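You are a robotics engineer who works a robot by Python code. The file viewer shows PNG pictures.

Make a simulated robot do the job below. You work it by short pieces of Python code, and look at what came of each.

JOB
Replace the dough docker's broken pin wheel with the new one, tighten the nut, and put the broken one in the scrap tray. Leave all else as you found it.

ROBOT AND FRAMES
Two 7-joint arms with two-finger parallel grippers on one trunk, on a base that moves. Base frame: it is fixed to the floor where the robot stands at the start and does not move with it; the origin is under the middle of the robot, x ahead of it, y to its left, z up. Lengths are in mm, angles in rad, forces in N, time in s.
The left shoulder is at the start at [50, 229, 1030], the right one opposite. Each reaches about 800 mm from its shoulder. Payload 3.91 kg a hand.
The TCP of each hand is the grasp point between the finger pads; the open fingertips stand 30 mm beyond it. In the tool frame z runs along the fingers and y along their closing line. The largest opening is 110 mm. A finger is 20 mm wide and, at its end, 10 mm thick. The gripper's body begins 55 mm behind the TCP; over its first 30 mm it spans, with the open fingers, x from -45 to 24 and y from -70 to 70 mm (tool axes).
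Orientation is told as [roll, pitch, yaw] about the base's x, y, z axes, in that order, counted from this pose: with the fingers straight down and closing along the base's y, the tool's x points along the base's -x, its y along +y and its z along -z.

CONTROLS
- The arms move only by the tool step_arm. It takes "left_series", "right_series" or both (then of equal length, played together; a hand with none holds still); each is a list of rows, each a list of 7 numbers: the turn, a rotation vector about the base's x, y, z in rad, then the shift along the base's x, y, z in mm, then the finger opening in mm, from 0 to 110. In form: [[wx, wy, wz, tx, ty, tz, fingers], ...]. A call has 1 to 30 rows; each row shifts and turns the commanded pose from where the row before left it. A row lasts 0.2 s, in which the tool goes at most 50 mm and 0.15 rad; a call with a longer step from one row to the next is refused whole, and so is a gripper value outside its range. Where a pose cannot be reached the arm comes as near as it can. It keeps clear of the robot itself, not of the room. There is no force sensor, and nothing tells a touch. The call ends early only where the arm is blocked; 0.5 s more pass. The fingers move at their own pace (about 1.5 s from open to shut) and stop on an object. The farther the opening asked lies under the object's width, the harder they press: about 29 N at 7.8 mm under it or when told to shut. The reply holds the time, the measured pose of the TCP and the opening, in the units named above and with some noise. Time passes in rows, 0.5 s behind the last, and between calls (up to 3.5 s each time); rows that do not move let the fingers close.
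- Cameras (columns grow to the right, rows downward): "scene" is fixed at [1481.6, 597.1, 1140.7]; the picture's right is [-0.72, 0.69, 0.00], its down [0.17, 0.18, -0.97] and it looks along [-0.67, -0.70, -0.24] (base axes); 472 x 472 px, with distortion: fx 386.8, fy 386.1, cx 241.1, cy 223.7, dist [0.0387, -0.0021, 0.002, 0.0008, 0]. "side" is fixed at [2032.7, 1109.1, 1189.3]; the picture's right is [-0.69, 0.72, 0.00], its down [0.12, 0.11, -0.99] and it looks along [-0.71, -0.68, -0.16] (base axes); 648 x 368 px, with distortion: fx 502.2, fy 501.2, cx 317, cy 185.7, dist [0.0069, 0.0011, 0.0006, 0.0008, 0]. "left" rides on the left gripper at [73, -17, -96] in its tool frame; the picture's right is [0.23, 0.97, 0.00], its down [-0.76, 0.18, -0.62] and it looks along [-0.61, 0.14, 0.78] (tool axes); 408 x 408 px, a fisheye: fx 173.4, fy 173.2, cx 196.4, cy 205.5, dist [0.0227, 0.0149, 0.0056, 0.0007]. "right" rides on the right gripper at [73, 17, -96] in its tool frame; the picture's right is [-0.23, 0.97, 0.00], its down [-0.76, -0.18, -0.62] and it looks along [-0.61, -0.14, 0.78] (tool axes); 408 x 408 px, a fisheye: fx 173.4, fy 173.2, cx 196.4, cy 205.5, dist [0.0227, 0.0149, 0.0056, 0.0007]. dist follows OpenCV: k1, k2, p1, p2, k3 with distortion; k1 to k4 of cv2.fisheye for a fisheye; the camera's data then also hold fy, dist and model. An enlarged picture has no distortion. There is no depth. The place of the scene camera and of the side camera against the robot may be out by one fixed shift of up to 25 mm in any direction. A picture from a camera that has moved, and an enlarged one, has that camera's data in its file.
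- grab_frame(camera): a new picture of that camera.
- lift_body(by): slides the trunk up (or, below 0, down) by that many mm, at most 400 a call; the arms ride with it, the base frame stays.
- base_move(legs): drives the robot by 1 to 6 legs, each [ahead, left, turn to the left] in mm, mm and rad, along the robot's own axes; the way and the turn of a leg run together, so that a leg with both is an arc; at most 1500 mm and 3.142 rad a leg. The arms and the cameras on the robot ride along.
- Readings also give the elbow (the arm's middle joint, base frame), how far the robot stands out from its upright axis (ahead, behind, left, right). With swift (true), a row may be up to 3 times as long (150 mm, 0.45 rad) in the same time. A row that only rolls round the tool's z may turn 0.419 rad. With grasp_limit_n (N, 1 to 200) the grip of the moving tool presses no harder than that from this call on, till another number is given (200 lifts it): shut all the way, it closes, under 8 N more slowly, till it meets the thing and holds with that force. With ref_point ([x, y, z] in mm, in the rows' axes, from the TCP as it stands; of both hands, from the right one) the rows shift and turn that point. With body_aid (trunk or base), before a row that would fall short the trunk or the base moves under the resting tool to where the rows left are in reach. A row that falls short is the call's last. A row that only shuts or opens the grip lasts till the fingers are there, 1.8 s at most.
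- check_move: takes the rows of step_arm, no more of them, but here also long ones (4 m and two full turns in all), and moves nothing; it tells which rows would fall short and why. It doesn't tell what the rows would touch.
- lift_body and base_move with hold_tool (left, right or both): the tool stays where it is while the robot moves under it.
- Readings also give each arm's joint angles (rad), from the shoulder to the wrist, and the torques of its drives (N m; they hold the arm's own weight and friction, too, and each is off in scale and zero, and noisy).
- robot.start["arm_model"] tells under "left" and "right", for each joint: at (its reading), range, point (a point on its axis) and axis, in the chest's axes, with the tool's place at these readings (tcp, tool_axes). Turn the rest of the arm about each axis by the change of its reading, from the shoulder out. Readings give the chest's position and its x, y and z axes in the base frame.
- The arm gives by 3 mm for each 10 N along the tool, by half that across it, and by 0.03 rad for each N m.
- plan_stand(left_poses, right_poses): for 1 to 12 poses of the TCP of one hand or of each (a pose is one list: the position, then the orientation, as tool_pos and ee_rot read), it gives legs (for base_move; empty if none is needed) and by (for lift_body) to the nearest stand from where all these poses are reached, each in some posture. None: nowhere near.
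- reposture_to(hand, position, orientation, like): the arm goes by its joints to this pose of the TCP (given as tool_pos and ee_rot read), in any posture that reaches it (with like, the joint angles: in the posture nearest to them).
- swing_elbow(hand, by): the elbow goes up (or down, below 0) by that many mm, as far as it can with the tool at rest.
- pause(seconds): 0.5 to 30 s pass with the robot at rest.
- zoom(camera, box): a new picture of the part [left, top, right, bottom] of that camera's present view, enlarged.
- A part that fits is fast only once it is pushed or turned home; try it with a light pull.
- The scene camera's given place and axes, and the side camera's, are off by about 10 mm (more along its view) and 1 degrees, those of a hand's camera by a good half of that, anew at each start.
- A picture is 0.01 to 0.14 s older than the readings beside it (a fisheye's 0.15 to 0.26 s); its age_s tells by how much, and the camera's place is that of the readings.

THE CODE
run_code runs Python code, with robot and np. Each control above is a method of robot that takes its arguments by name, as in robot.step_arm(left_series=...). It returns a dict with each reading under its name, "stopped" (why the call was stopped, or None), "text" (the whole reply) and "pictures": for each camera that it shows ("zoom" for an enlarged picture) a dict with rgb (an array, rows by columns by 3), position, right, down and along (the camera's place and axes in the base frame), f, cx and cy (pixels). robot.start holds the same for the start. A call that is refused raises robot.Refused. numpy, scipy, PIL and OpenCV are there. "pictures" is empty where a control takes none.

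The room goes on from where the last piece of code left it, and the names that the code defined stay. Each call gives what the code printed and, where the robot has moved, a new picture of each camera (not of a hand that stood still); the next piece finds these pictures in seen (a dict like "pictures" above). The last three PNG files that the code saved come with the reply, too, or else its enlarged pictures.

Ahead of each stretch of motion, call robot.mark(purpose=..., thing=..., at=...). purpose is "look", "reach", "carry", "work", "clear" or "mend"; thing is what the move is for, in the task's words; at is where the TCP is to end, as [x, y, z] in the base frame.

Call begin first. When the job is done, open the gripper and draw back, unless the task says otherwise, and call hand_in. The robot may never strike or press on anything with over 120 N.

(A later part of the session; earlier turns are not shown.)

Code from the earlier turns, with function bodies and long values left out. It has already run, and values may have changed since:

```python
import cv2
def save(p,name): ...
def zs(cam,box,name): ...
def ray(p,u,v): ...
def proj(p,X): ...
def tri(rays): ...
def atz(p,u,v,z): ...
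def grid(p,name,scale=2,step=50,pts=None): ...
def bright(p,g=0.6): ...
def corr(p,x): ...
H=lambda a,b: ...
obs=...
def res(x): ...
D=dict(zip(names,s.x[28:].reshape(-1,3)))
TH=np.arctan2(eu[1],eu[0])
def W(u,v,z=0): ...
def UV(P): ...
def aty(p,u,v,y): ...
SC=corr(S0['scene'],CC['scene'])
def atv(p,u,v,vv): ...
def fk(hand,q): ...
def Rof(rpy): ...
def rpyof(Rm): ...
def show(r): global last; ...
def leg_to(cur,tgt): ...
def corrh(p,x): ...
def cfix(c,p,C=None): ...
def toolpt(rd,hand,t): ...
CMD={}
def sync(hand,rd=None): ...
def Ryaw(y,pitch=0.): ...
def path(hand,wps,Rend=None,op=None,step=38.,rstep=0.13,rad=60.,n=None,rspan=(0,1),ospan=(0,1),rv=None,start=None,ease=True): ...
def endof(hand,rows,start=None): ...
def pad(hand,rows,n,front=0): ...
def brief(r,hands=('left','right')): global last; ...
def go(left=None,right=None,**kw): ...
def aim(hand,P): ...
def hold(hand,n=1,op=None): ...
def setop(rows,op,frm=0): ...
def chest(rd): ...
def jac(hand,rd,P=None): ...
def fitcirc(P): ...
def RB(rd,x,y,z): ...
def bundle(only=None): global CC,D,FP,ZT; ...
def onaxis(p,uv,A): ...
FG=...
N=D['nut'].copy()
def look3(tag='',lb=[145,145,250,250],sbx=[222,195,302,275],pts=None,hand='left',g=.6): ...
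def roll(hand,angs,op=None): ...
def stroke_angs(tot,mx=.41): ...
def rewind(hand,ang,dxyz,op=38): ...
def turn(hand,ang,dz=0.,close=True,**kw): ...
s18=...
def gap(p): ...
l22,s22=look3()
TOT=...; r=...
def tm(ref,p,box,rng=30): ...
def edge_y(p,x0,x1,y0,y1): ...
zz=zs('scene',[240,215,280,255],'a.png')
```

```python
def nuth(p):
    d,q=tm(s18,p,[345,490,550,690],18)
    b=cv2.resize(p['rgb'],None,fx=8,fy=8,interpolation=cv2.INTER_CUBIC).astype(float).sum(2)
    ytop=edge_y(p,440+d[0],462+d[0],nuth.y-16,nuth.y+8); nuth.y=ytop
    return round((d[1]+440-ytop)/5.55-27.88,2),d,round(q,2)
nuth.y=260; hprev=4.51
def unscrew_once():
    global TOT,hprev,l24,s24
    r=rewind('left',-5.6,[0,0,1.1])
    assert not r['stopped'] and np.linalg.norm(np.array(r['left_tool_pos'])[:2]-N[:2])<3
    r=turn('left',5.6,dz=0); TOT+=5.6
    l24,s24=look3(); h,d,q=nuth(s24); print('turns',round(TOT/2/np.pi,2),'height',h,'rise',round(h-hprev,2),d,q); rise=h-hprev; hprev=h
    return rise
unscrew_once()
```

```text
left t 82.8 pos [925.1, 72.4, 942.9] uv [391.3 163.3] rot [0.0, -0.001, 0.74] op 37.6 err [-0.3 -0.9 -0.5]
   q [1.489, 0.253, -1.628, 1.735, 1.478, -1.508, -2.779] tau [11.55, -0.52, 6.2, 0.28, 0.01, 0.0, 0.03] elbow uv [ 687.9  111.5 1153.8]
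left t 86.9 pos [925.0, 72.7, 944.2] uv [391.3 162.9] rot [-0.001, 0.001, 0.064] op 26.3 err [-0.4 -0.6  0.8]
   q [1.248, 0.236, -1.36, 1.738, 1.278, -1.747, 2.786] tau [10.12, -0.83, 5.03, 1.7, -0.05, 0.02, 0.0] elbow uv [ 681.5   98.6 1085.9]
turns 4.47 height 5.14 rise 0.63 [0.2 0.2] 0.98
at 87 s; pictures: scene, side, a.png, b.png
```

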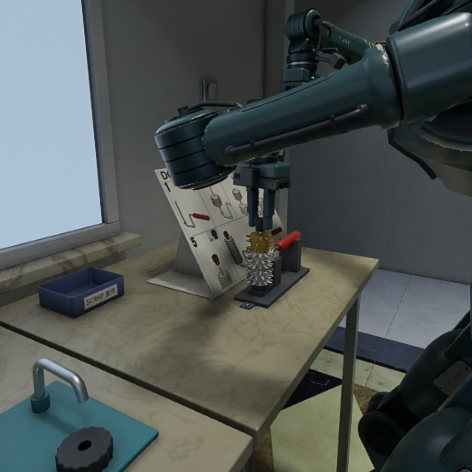

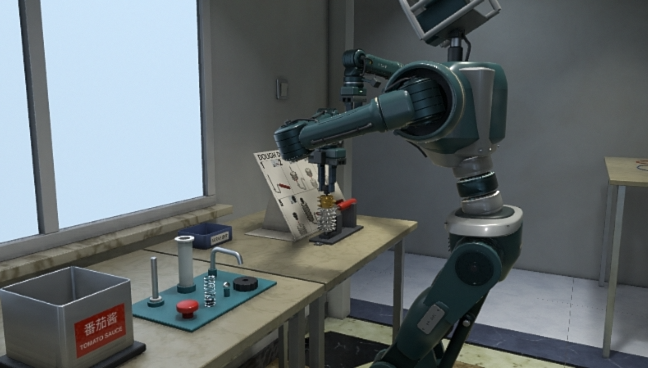

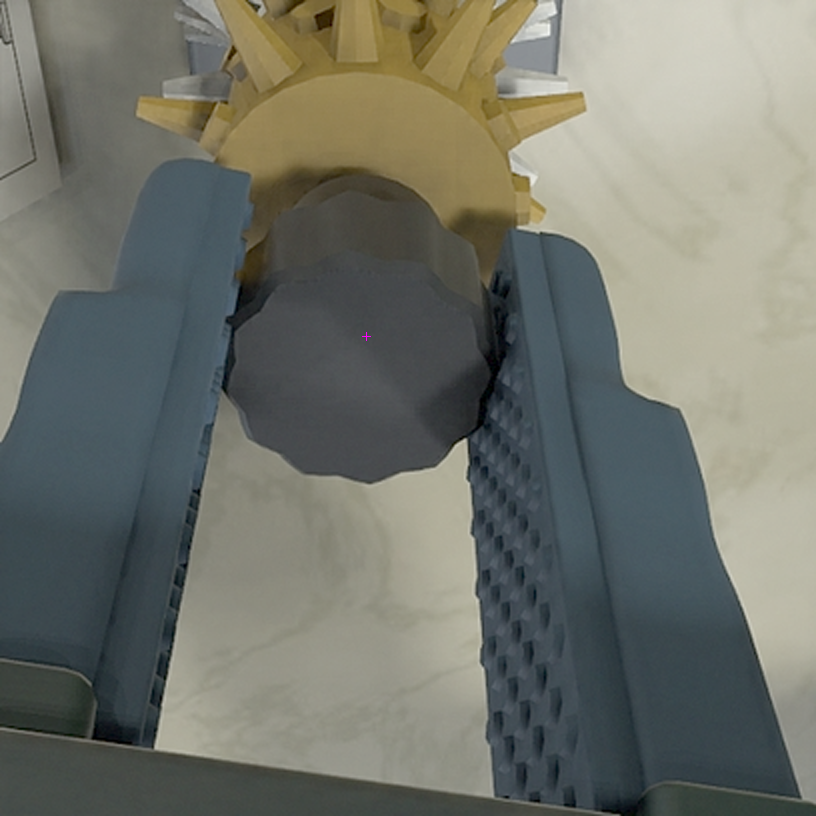

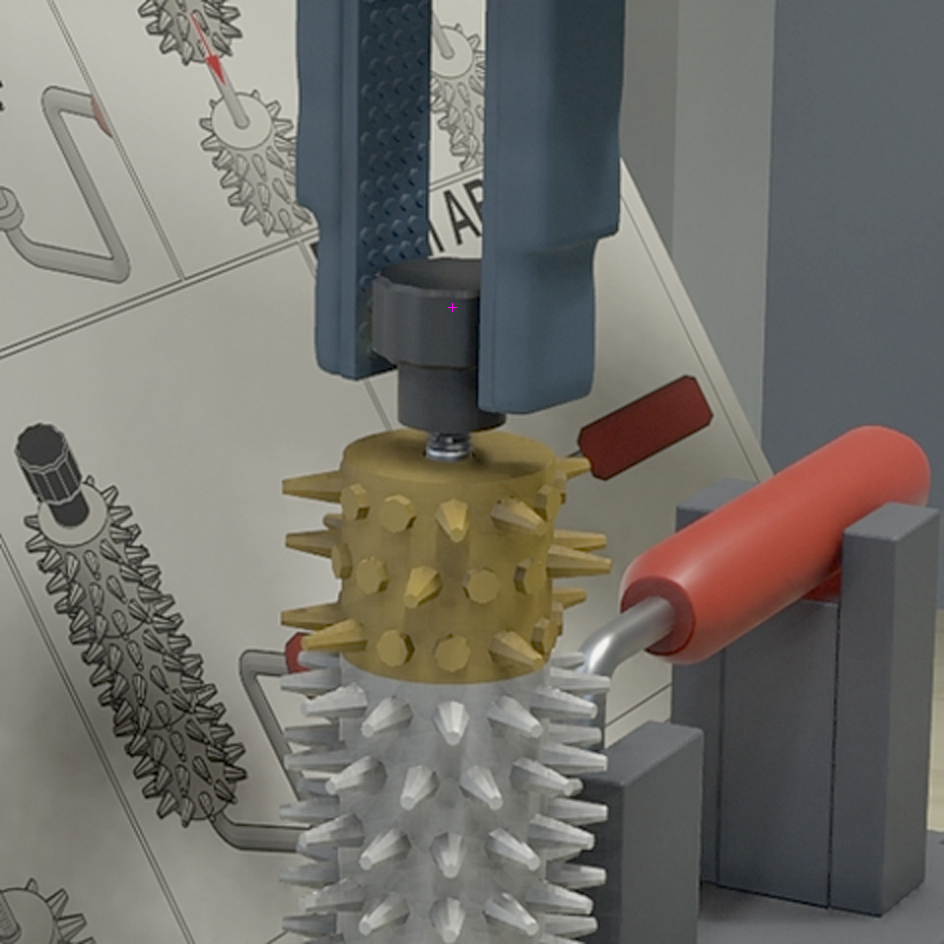

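```python
NS=W(490,60,795)
robot.mark(purpose='carry',thing='nut',at=[float(a) for a in NS])
r=go(left=[[0,0,0,0,0,2,0.],[0,0,0,0,0,3,0.],[0,0,0,0,0,3,0.]]); rd25=r
l25,s25=look3(); print(tm(s18,s25,[345,490,550,690],18))
```

```text
left t 87.8 pos [926.5, 72.7, 952.5] uv [392.8 163.3] rot [0.0, -0.001, 0.06] op 26.3 err [ 1.1 -0.6  1.1]
   q [1.258, 0.236, -1.347, 1.74, 1.292, -1.763, 2.786] tau [11.92, -1.21, 5.89, 1.51, 0.02, -0.02, 0.0] elbow uv [ 681.7   98.4 1088.6]
(array([-1. , -0.2]), 0.9556623697280884)
at 88 s; pictures: scene, left, side, a.png, b.png
```

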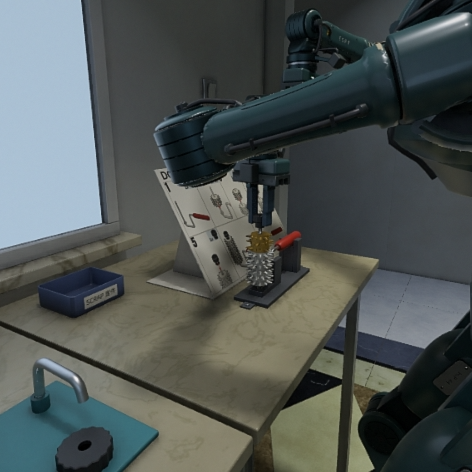

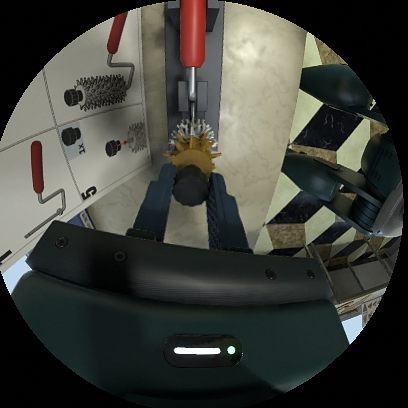

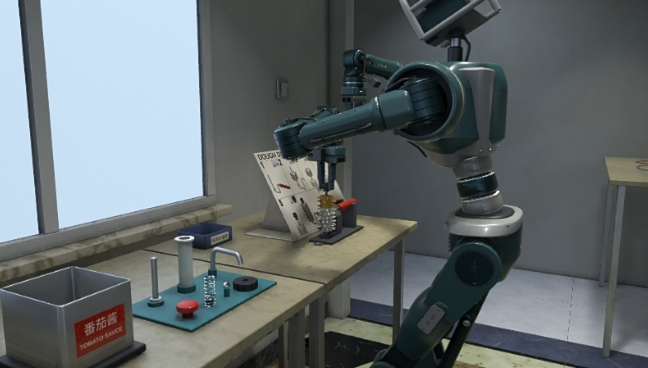

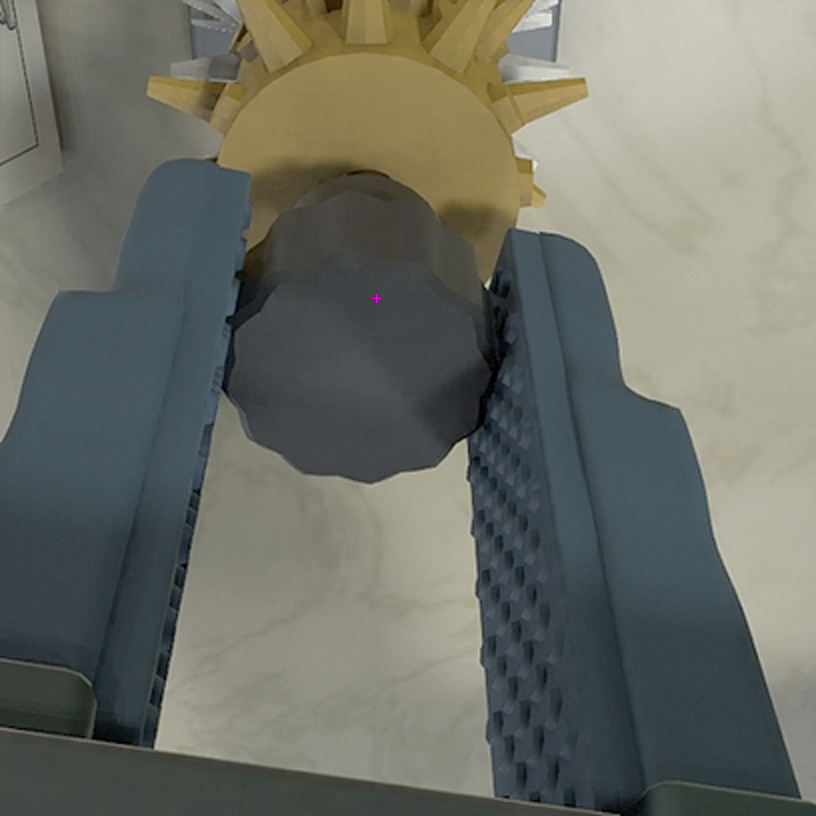

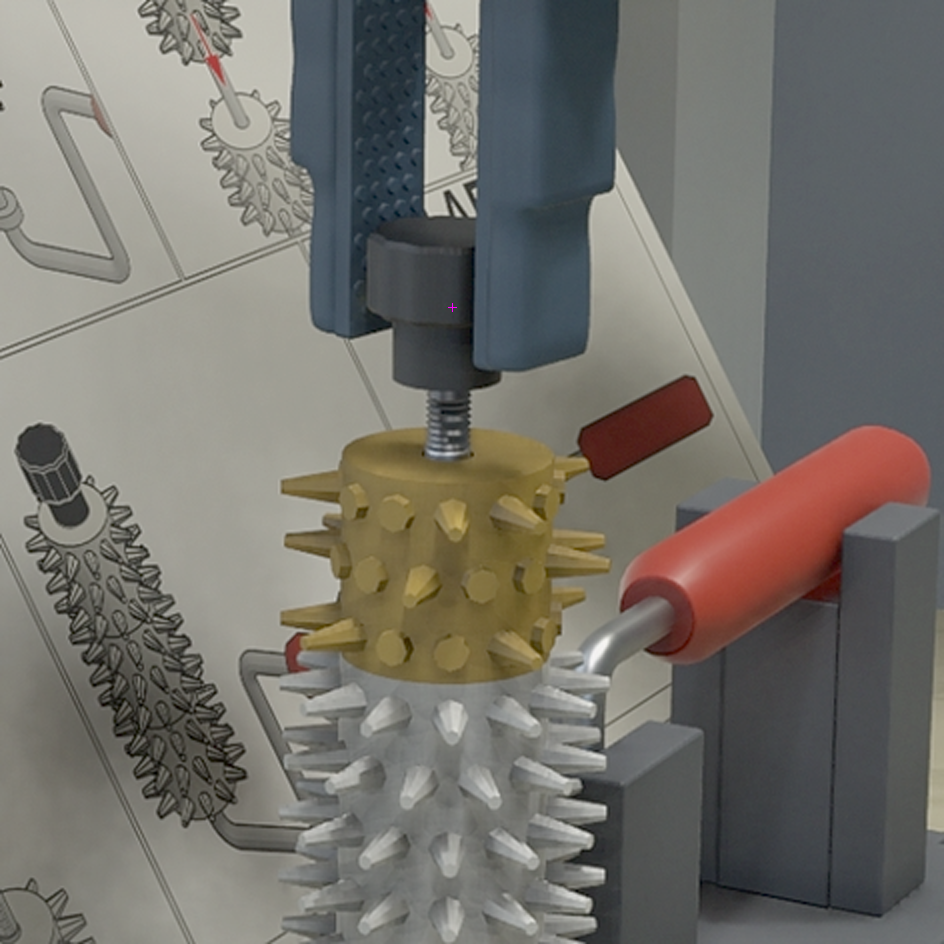

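```python
p0=CMD['left'][0]; T=aim('left',W(490,60,803))
rows=path('left',[p0+[0,0,32],[T[0],T[1],935],T],Ryaw(-1.28),step=30,rad=[18,60],rspan=(.08,.9))
rows+=[[0,0,0,0,0,-3.5,0.],[0,0,0,0,0,-2.5,0.]]
print(len(rows),[UV(endof('left',rows[:i])[0]).round().tolist() for i in range(1,len(rows)+1)])
t=robot.check_move(left_series=rows)['text']; print(t)
if 'every row' in t:
    r=go(left=rows); rd26=r
    q=proj(SC,W(490,60,780)); print(q)
    s26=zs('scene',[q[0]-40,q[1]-40,q[0]+40,q[1]+40],'a.png'); grid(bright(s26,.6),'a.png',2)
    s27=zs('scene',[222,195,302,275],'b.png'); grid(bright(s27,.6),'b.png',2)
    r27=zs('right',[238,88,308,158],'c.png'); grid(bright(r27,.7),'c.png',2)
```

```text
17 [[392.0, 162.0, 960.0], [394.0, 160.0, 977.0], [408.0, 145.0, 975.0], [422.0, 130.0, 968.0], [436.0, 115.0, 961.0], [450.0, 100.0, 954.0], [464.0, 86.0, 945.0], [475.0, 74.0, 932.0], [484.0, 65.0, 914.0], [488.0, 60.0, 893.0], [489.0, 59.0, 871.0], [489.0, 59.0, 850.0], [489.0, 59.0, 828.0], [489.0, 59.0, 811.0], [489.0, 59.0, 802.0], [489.0, 59.0, 798.0], [489.0, 59.0, 796.0]]
every row is in reach
left t 91.5 pos [993.0, 198.2, 796.2] uv [490.2  60. ] rot [0.005, 0.002, -1.281] op 26.3 err [ 1.4 -0.6  0.3]
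   q [1.049, 0.588, -1.724, 2.075, 0.97, -1.421, 1.566] tau [8.31, 1.1, 4.37, 3.3, -0.06, 0.08, 0.01] elbow uv [ 783.2   35.2 1044.1]
[287.4 321.2]
at 92 s; pictures: scene, left, side, a.png, b.png, c.png
```

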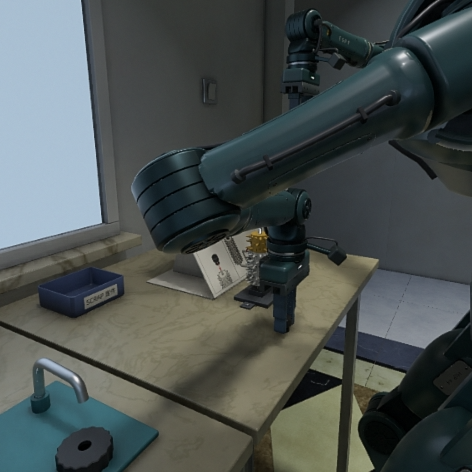

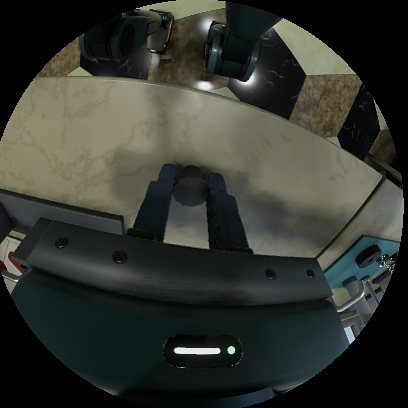

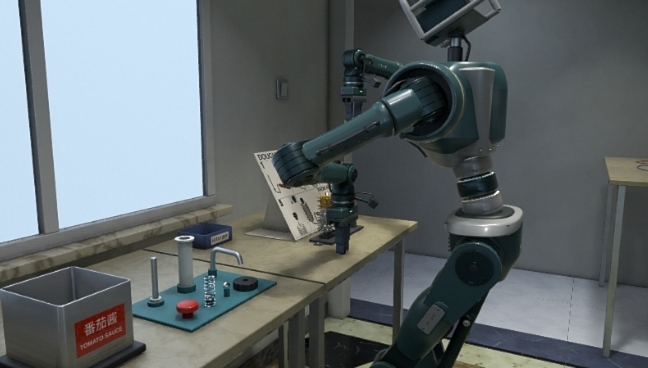

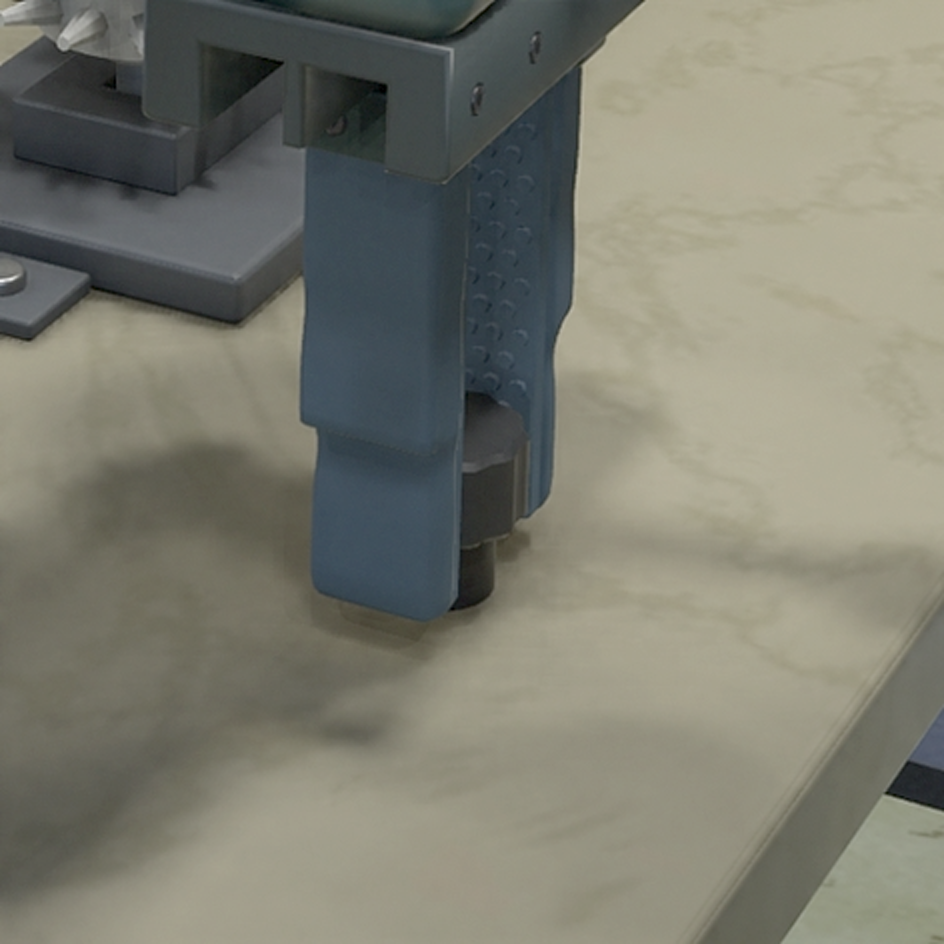

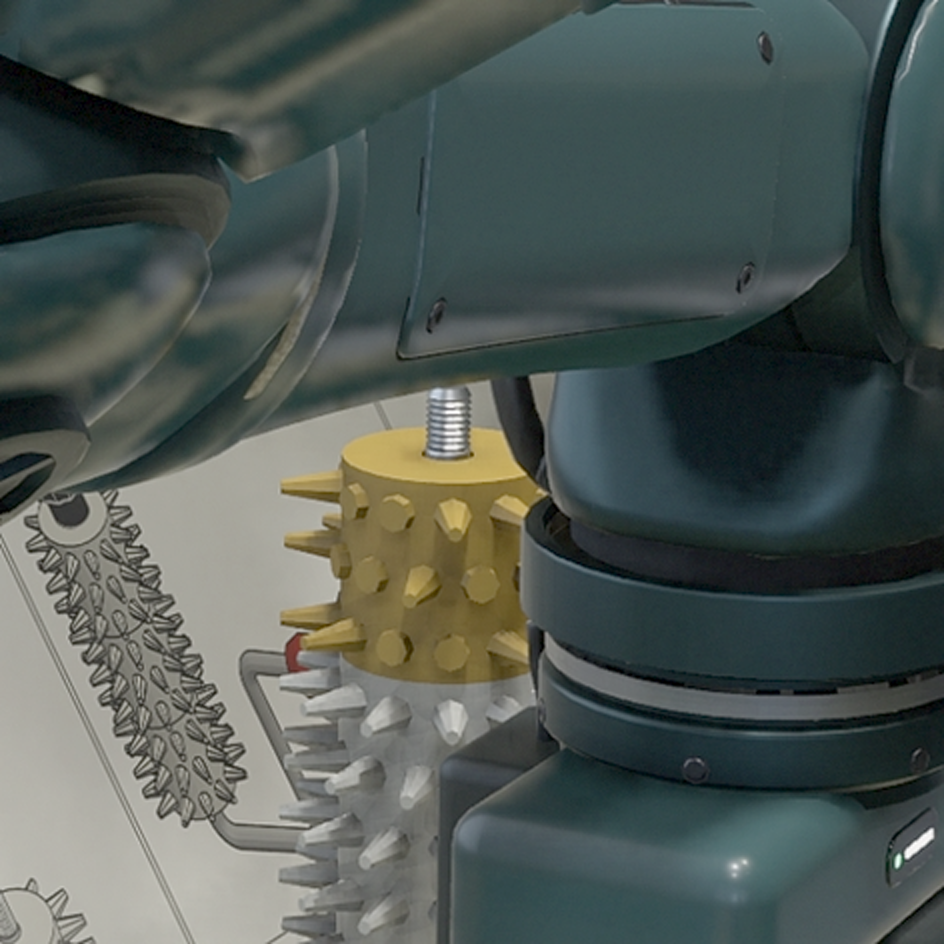

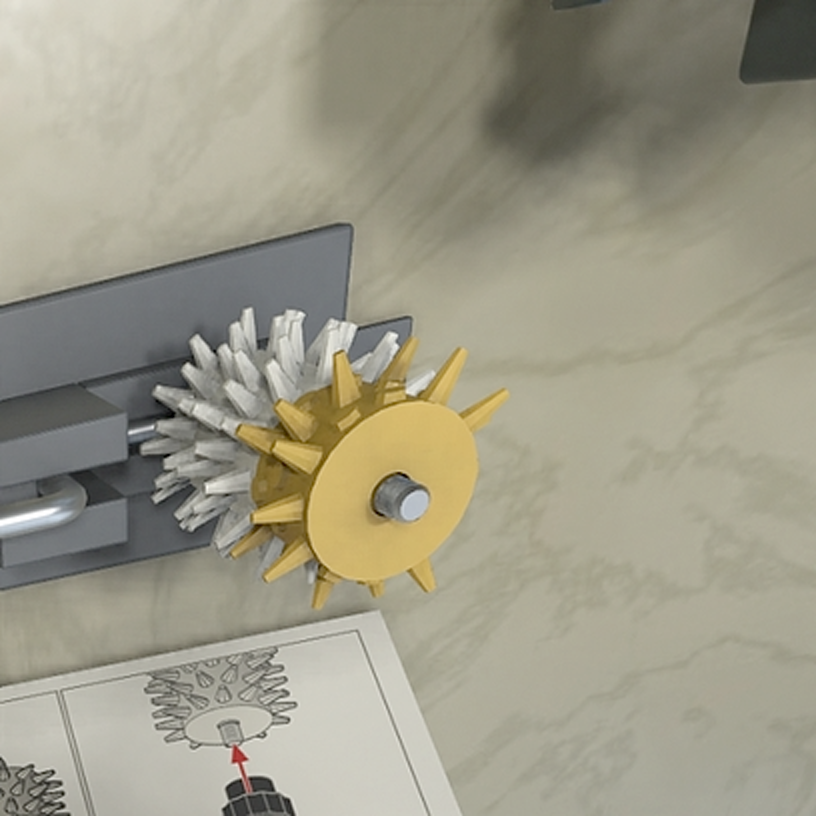

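```python
def handpts(p,Rm,op,hand):
    P=[]
    for sy in(-1,1):
        for x in(-10,10):
            for z in(30,15,0,-25,-50):
                for t in(0,10 if z>0 else 16): P.append([x,sy*(op/2+t),z])
    for x in(-45,-10,24):
        for y in(-70,-35,0,35,70):
            for z in(-55,-85): P.append([x,y,z])
    cy=-17 if hand=='left' else 17
    for d in np.array(np.meshgrid([-22,22],[-22,22],[-22,22])).T.reshape(-1,3): P.append(np.array([78,cy,-102])+d)
    return np.array([UV(p+Rm@np.array(q,float)) for q in P])
def clear_docker(P):
    d1=np.hypot(np.maximum(np.hypot(P[:,0]-391.5,P[:,1]-163.3)-30,0),np.maximum(P[:,2]-901,0))
    d2=np.hypot(np.maximum(np.hypot(P[:,0]-391.5,P[:,1]-163.3)-4,0),np.maximum(P[:,2]-915,0))
    return min(d1.min(),d2.min())
AX=np.r_[N[:2],0]+np.array([0.0,-0.2,0])
TILT=np.radians(35); RL=Rof([0,-TILT,TH-np.pi]); zl=RL[:,2]
GW=AX+[0,0,886]-zl*14.5; print(UV(GW))
robot.mark(purpose='clear',thing='nut',at=[float(a) for a in W(490,60,850)])
r=go(left=hold('left',1,80))
p0=CMD['left'][0]; pre=GW-zl*52
rows=path('left',[p0+[0,0,75],W(490,150,990),pre],RL,step=32,rad=[30,60],rspan=(.15,.95))+hold('left')
print(len(rows),[round(clear_docker(handpts(*endof('left',rows[:i]),'left'))) for i in range(1,len(rows)+1)])
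t=robot.check_move(left_series=rows+[[0,0,0,*map(float,zl*52),80],[0,0,0,0,0,60,80]])['text']; print(t)
if 'every row' in t:
    robot.mark(purpose='reach',thing='broken pin wheel',at=[float(a) for a in GW])
    r=go(left=rows); rd28=r
    l28,s28=look3(lb=[120,110,280,270],pts=[AX+[0,0,914.5],AX+[0,0,901]])
```

```text
[400.1 163.5 897.9]
left t 92.7 pos [993.1, 198.2, 796.1] uv [490.3  60.1] rot [0.005, 0.002, -1.281] op 79.6 err [ 1.5 -0.6  0.2]
   q [1.049, 0.588, -1.724, 2.075, 0.97, -1.421, 1.566] tau [8.83, 0.59, 4.6, 2.84, -0.07, 0.06, -0.01] elbow uv [ 780.9   35.6 1043.2]
19 [34, 34, 34, 41, 53, 68, 75, 71, 67, 64, 64, 66, 66, 61, 49, 36, 26, 21, 21]
every row is in reach
left t 96.7 pos [962.6, 82.0, 940.9] uv [430. 164.] rot [0.004, -0.612, -2.876] op 79.6 err [ 0.3 -0.4  0.4]
   q [1.278, 0.707, -1.504, 1.955, 1.559, -0.969, -0.431] tau [10.69, 0.46, 6.23, 1.12, 0.02, 0.62, 0.0] elbow uv [ 812.6   44.  1110.7]
at 97 s; pictures: scene, left, side, a.png, b.png
```

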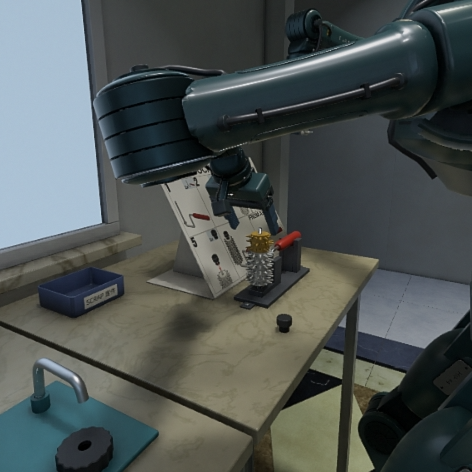

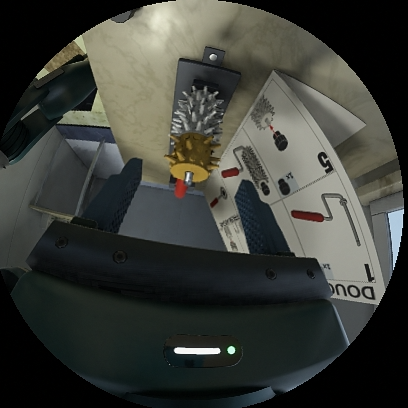

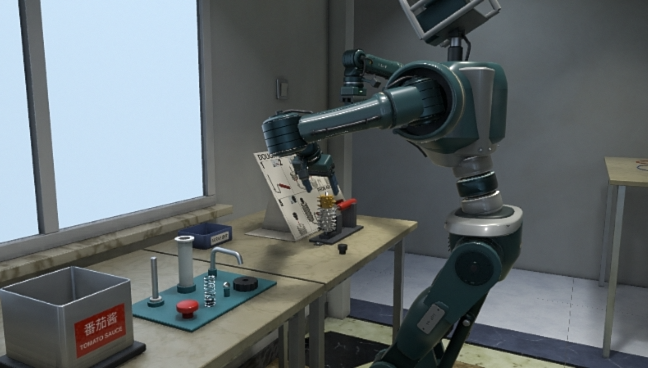

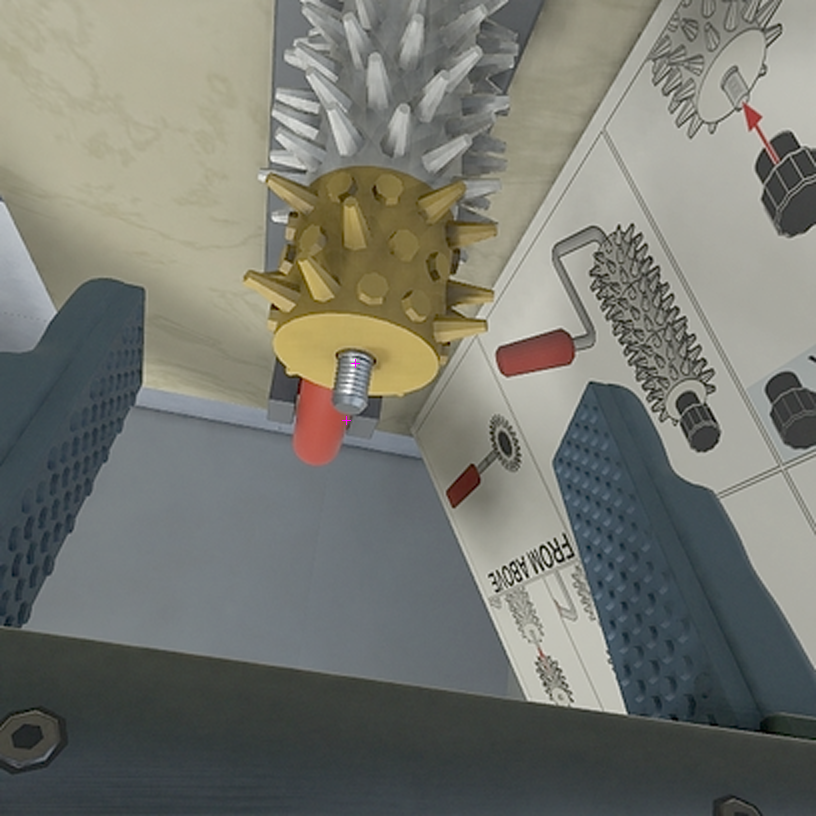

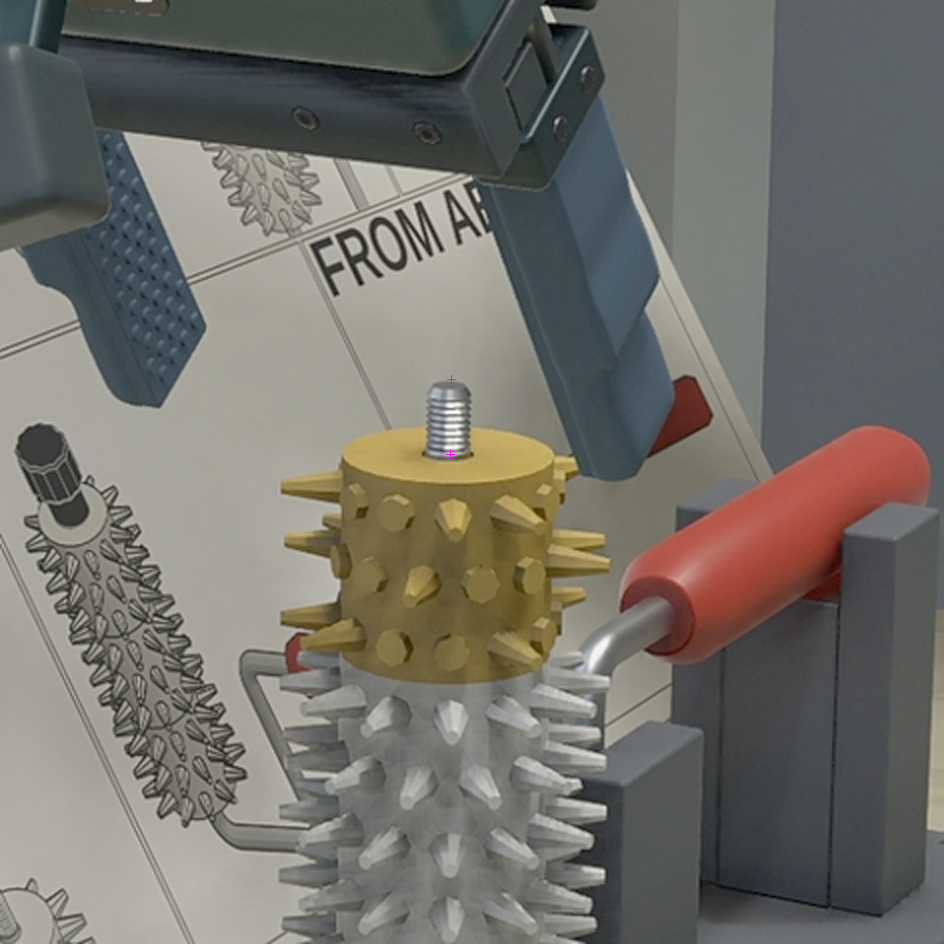

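```python
obs['stub']=[('left',l28,H(349,409)),('scene',s28,H(448.5,385)),('right',r27,H(415,505))]
obs['wtop']=[('left',l28,H(356,356)),('scene',s28,H(448,455)),('right',r27,H(392,492))]
FG+=[('scene',s28,H(160,407),rd28,'left',1,1,0),('scene',s28,H(207,327),rd28,'left',-1,1,0)]
bundle(['nut','stub','wtop'])
AX=np.r_[D['wtop'][:2],0]; GW=AX+[0,0,D['wtop'][2]-15]-zl*14.5; print(UV(GW))
rows=path('left',[aim('left',GW)],step=15)+hold('left')
r=go(left=rows); rd29=r
l29,s29=look3(lb=[120,110,280,270],pts=[D['stub'],D['wtop']])
```

```text
scene [  2.7  -0.6 -28.4] [-0.02, 0.12, -0.14]
side [-10.3 -10.  -15.3] [0.01, 0.02, 0.31]
right [ 2.4  0.6 -8.3] [0.08, 0.03, -0.63]
left [3.2 0.4 6.5] [-0.24, 0.07, 0.19]
cost 68.00458949104294 zt 756.8342004243515 FP [-0.1  1.   0.3]
nut [925.7  72.7 927.1] [0.3 0.3 0.8] uv [391.9 163.1] res [0.4, 0.2, 1.3, 0.9, 1.2, 1.3, 0.2]
stub [925.8  71.8 912.8] [0.5 0.4 0.7] uv [391.8 164. ] res [1.4, 0.9, 0.8]
wtop [925.9  72.1 900.3] [0.5 0.4 0.7] uv [392.1 163.7] res [1.2, 0.9, 0.5]
[0.7, 1.1, 1.5, 1.0, 0.5, 1.0, 0.8, 0.5, 2.2, 3.4, 4.0, 2.2, 4.1, 3.0, 1.3, 1.5, 0.7, 1.2, 3.8, 3.9, 1.8, 3.8, 2.2, 4.2, 4.1, 4.4, 0.9, 0.6, 0.2, 1.2, 2.8]
[400.4 163.7 897.1]
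left t 98.2 pos [932.7, 74.0, 895.9] uv [399.1 163.7] rot [0.003, -0.612, -2.876] op 79.6 err [-1.  -0.7 -0.8]
   q [1.201, 0.602, -1.552, 1.873, 1.445, -0.904, -0.4] tau [11.15, -0.01, 6.25, 1.91, 0.12, 0.49, -0.01] elbow uv [ 787.6   54.  1084.8]
at 98 s; pictures: scene, left, side, a.png, b.png
```

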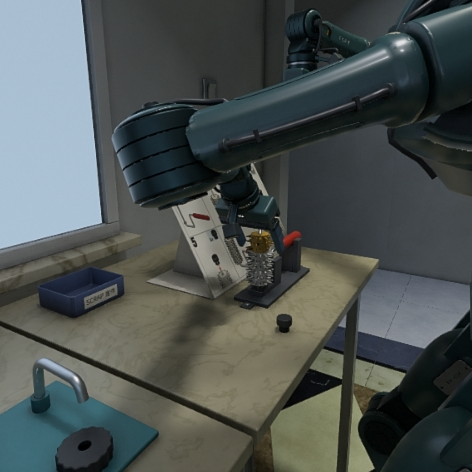

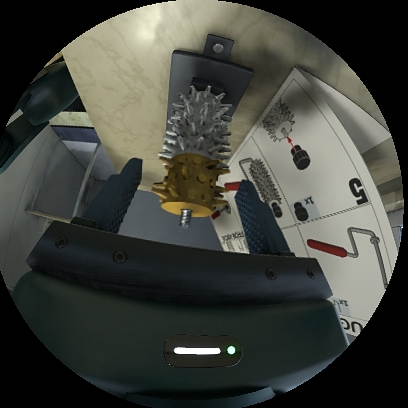

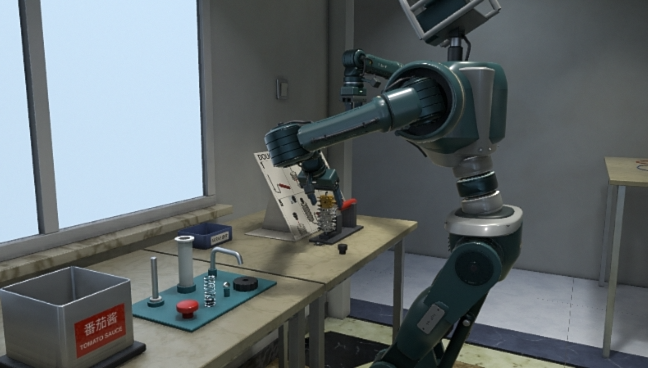

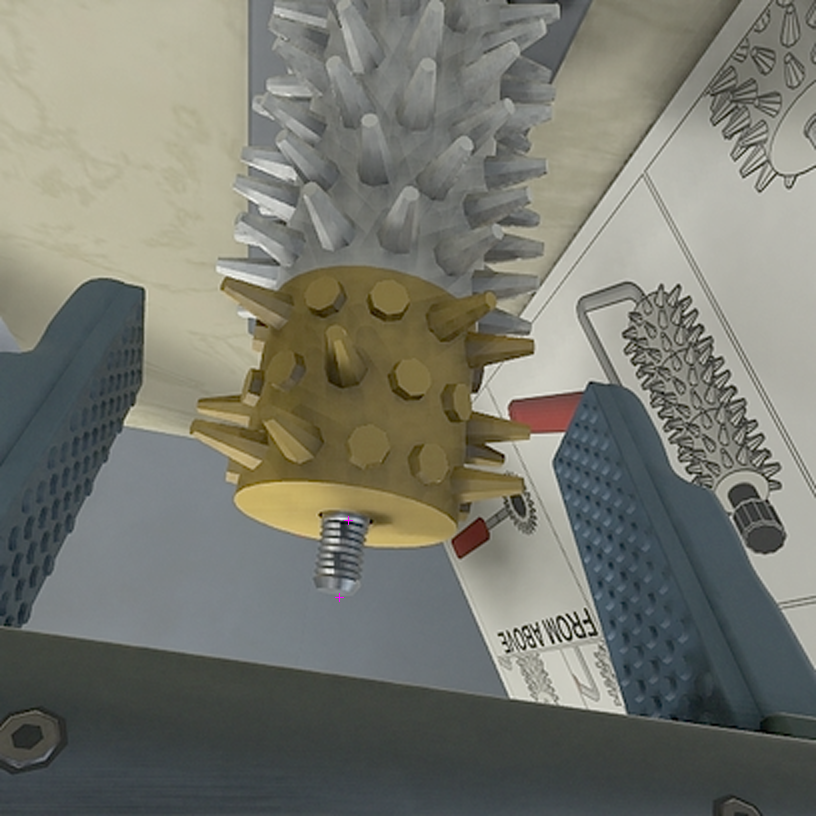

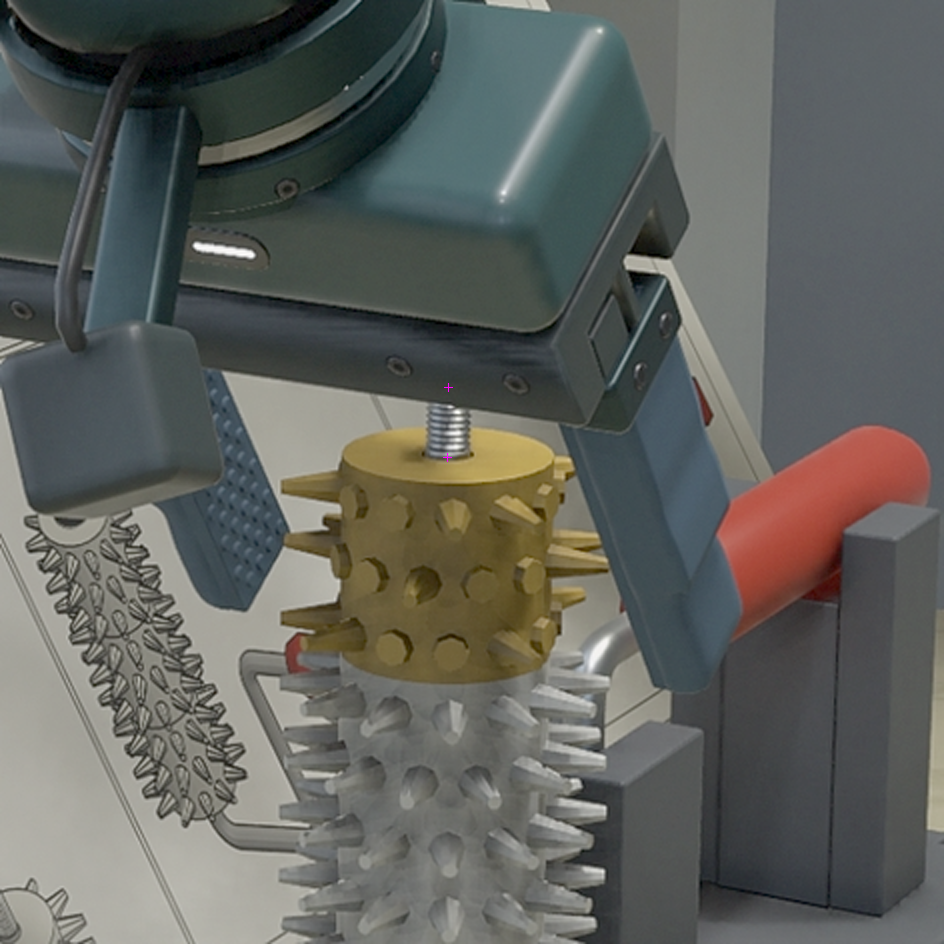

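```python
r=go(left=[[0,0,0,.3,0,2.5,0.]]+hold('left',1,0),grasp_limit_n=15)
l30,s30=look3(lb=[120,110,280,270],pts=[D['stub'],D['wtop']]); grid(bright(s30,.6),'c.png',2)
if 35<r['left_opening']<60:
    robot.mark(purpose='work',thing='broken pin wheel',at=[float(a) for a in GW+[0,0,70]])
    r=go(left=[[0,0,0,0,0,d,0.] for d in(2,4,4)])
    l31,s31=look3(lb=[120,110,280,270],pts=[D['stub'],D['wtop']])
```

```text
left t 99.1 pos [933.7, 73.6, 898.3] uv [399.9 164.4] rot [0.003, -0.612, -2.876] op 64.4 err [-0.3 -1.1 -0.9]
   q [1.206, 0.606, -1.548, 1.878, 1.449, -0.908, -0.396] tau [10.81, 0.16, 5.99, 1.64, 0.15, 0.46, -0.01] elbow uv [ 787.1   54.4 1085.3]
at 99 s; pictures: scene, left, side, a.png, b.png, c.png
```

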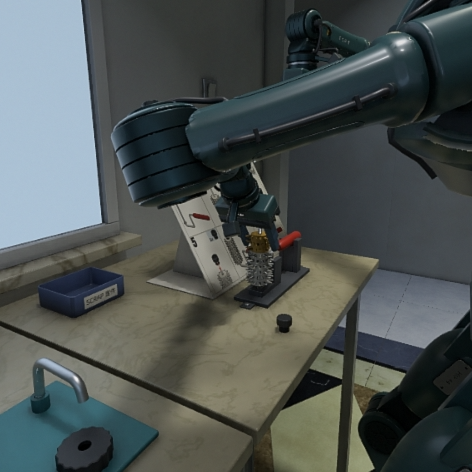

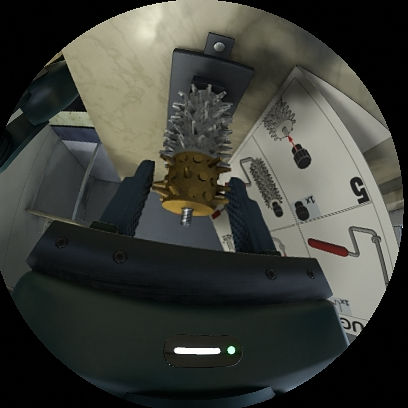

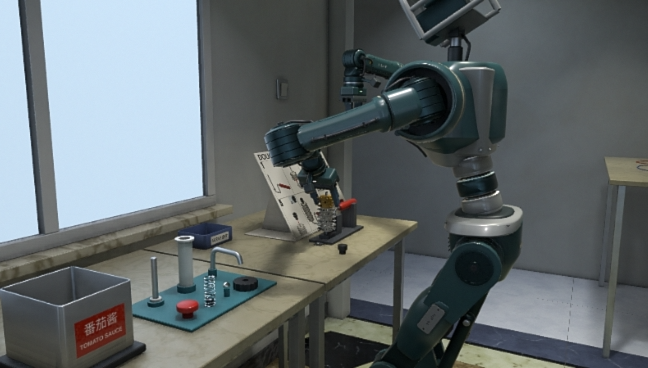

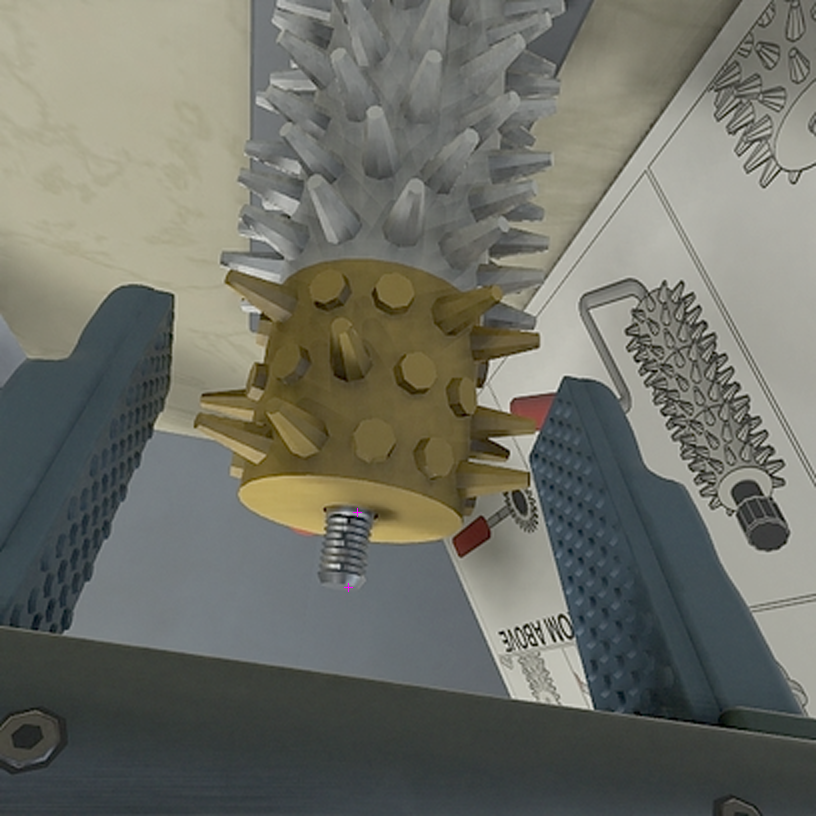

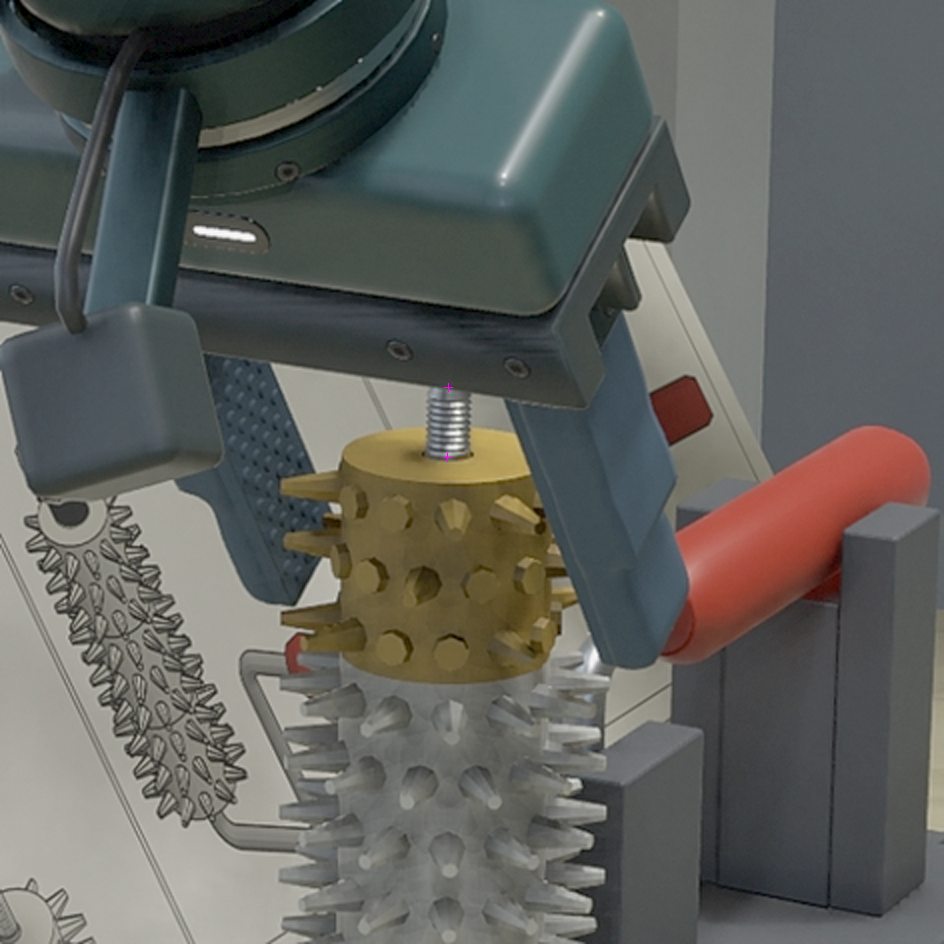

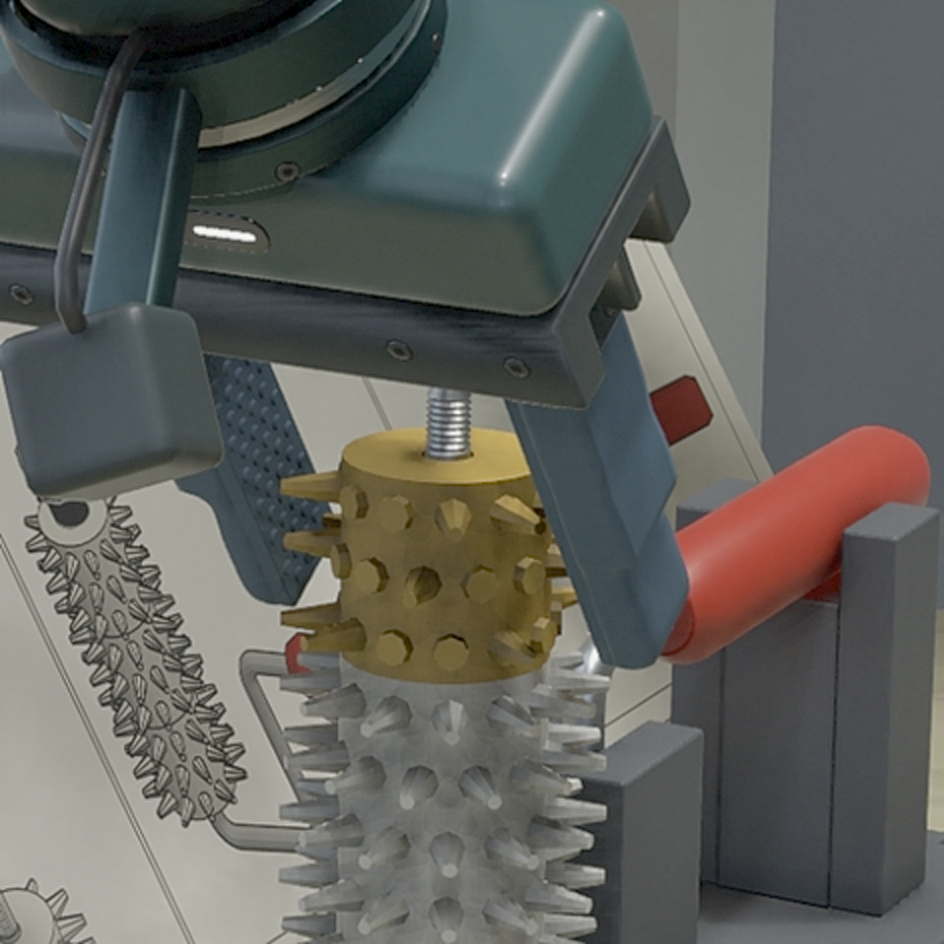

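```python
r=robot.pause(seconds=0.8); brief(r,['left'])
if 35<r['left_opening']<60:
    robot.mark(purpose='work',thing='broken pin wheel',at=[float(a) for a in GW+[0,0,70]])
    r=go(left=[[0,0,0,0,0,d,0.] for d in(2,4,4)])
l31,s31=look3(lb=[120,110,280,270],pts=[D['stub'],D['wtop']])
```

```text
left t 100.2 pos [933.8, 73.7, 898.4] uv [400.1 164.3] rot [0.003, -0.612, -2.876] op 54.6 err [-0.2 -1.  -0.8]
   q [1.204, 0.606, -1.548, 1.88, 1.449, -0.908, -0.396] tau [10.72, 0.95, 6.18, 1.89, 0.14, 0.54, -0.03] elbow uv [ 787.1   54.4 1085.3]
left t 101.2 pos [934.8, 74.2, 909.4] uv [401.2 164.1] rot [0.003, -0.612, -2.876] op 54.6 err [ 0.8 -0.5  0.2]
   q [1.222, 0.611, -1.536, 1.89, 1.464, -0.925, -0.389] tau [11.58, 0.62, 6.66, 2.25, 0.16, 0.51, 0.02] elbow uv [ 788.9   54.4 1092.8]
at 101 s; pictures: scene, left, side, a.png, b.png
```

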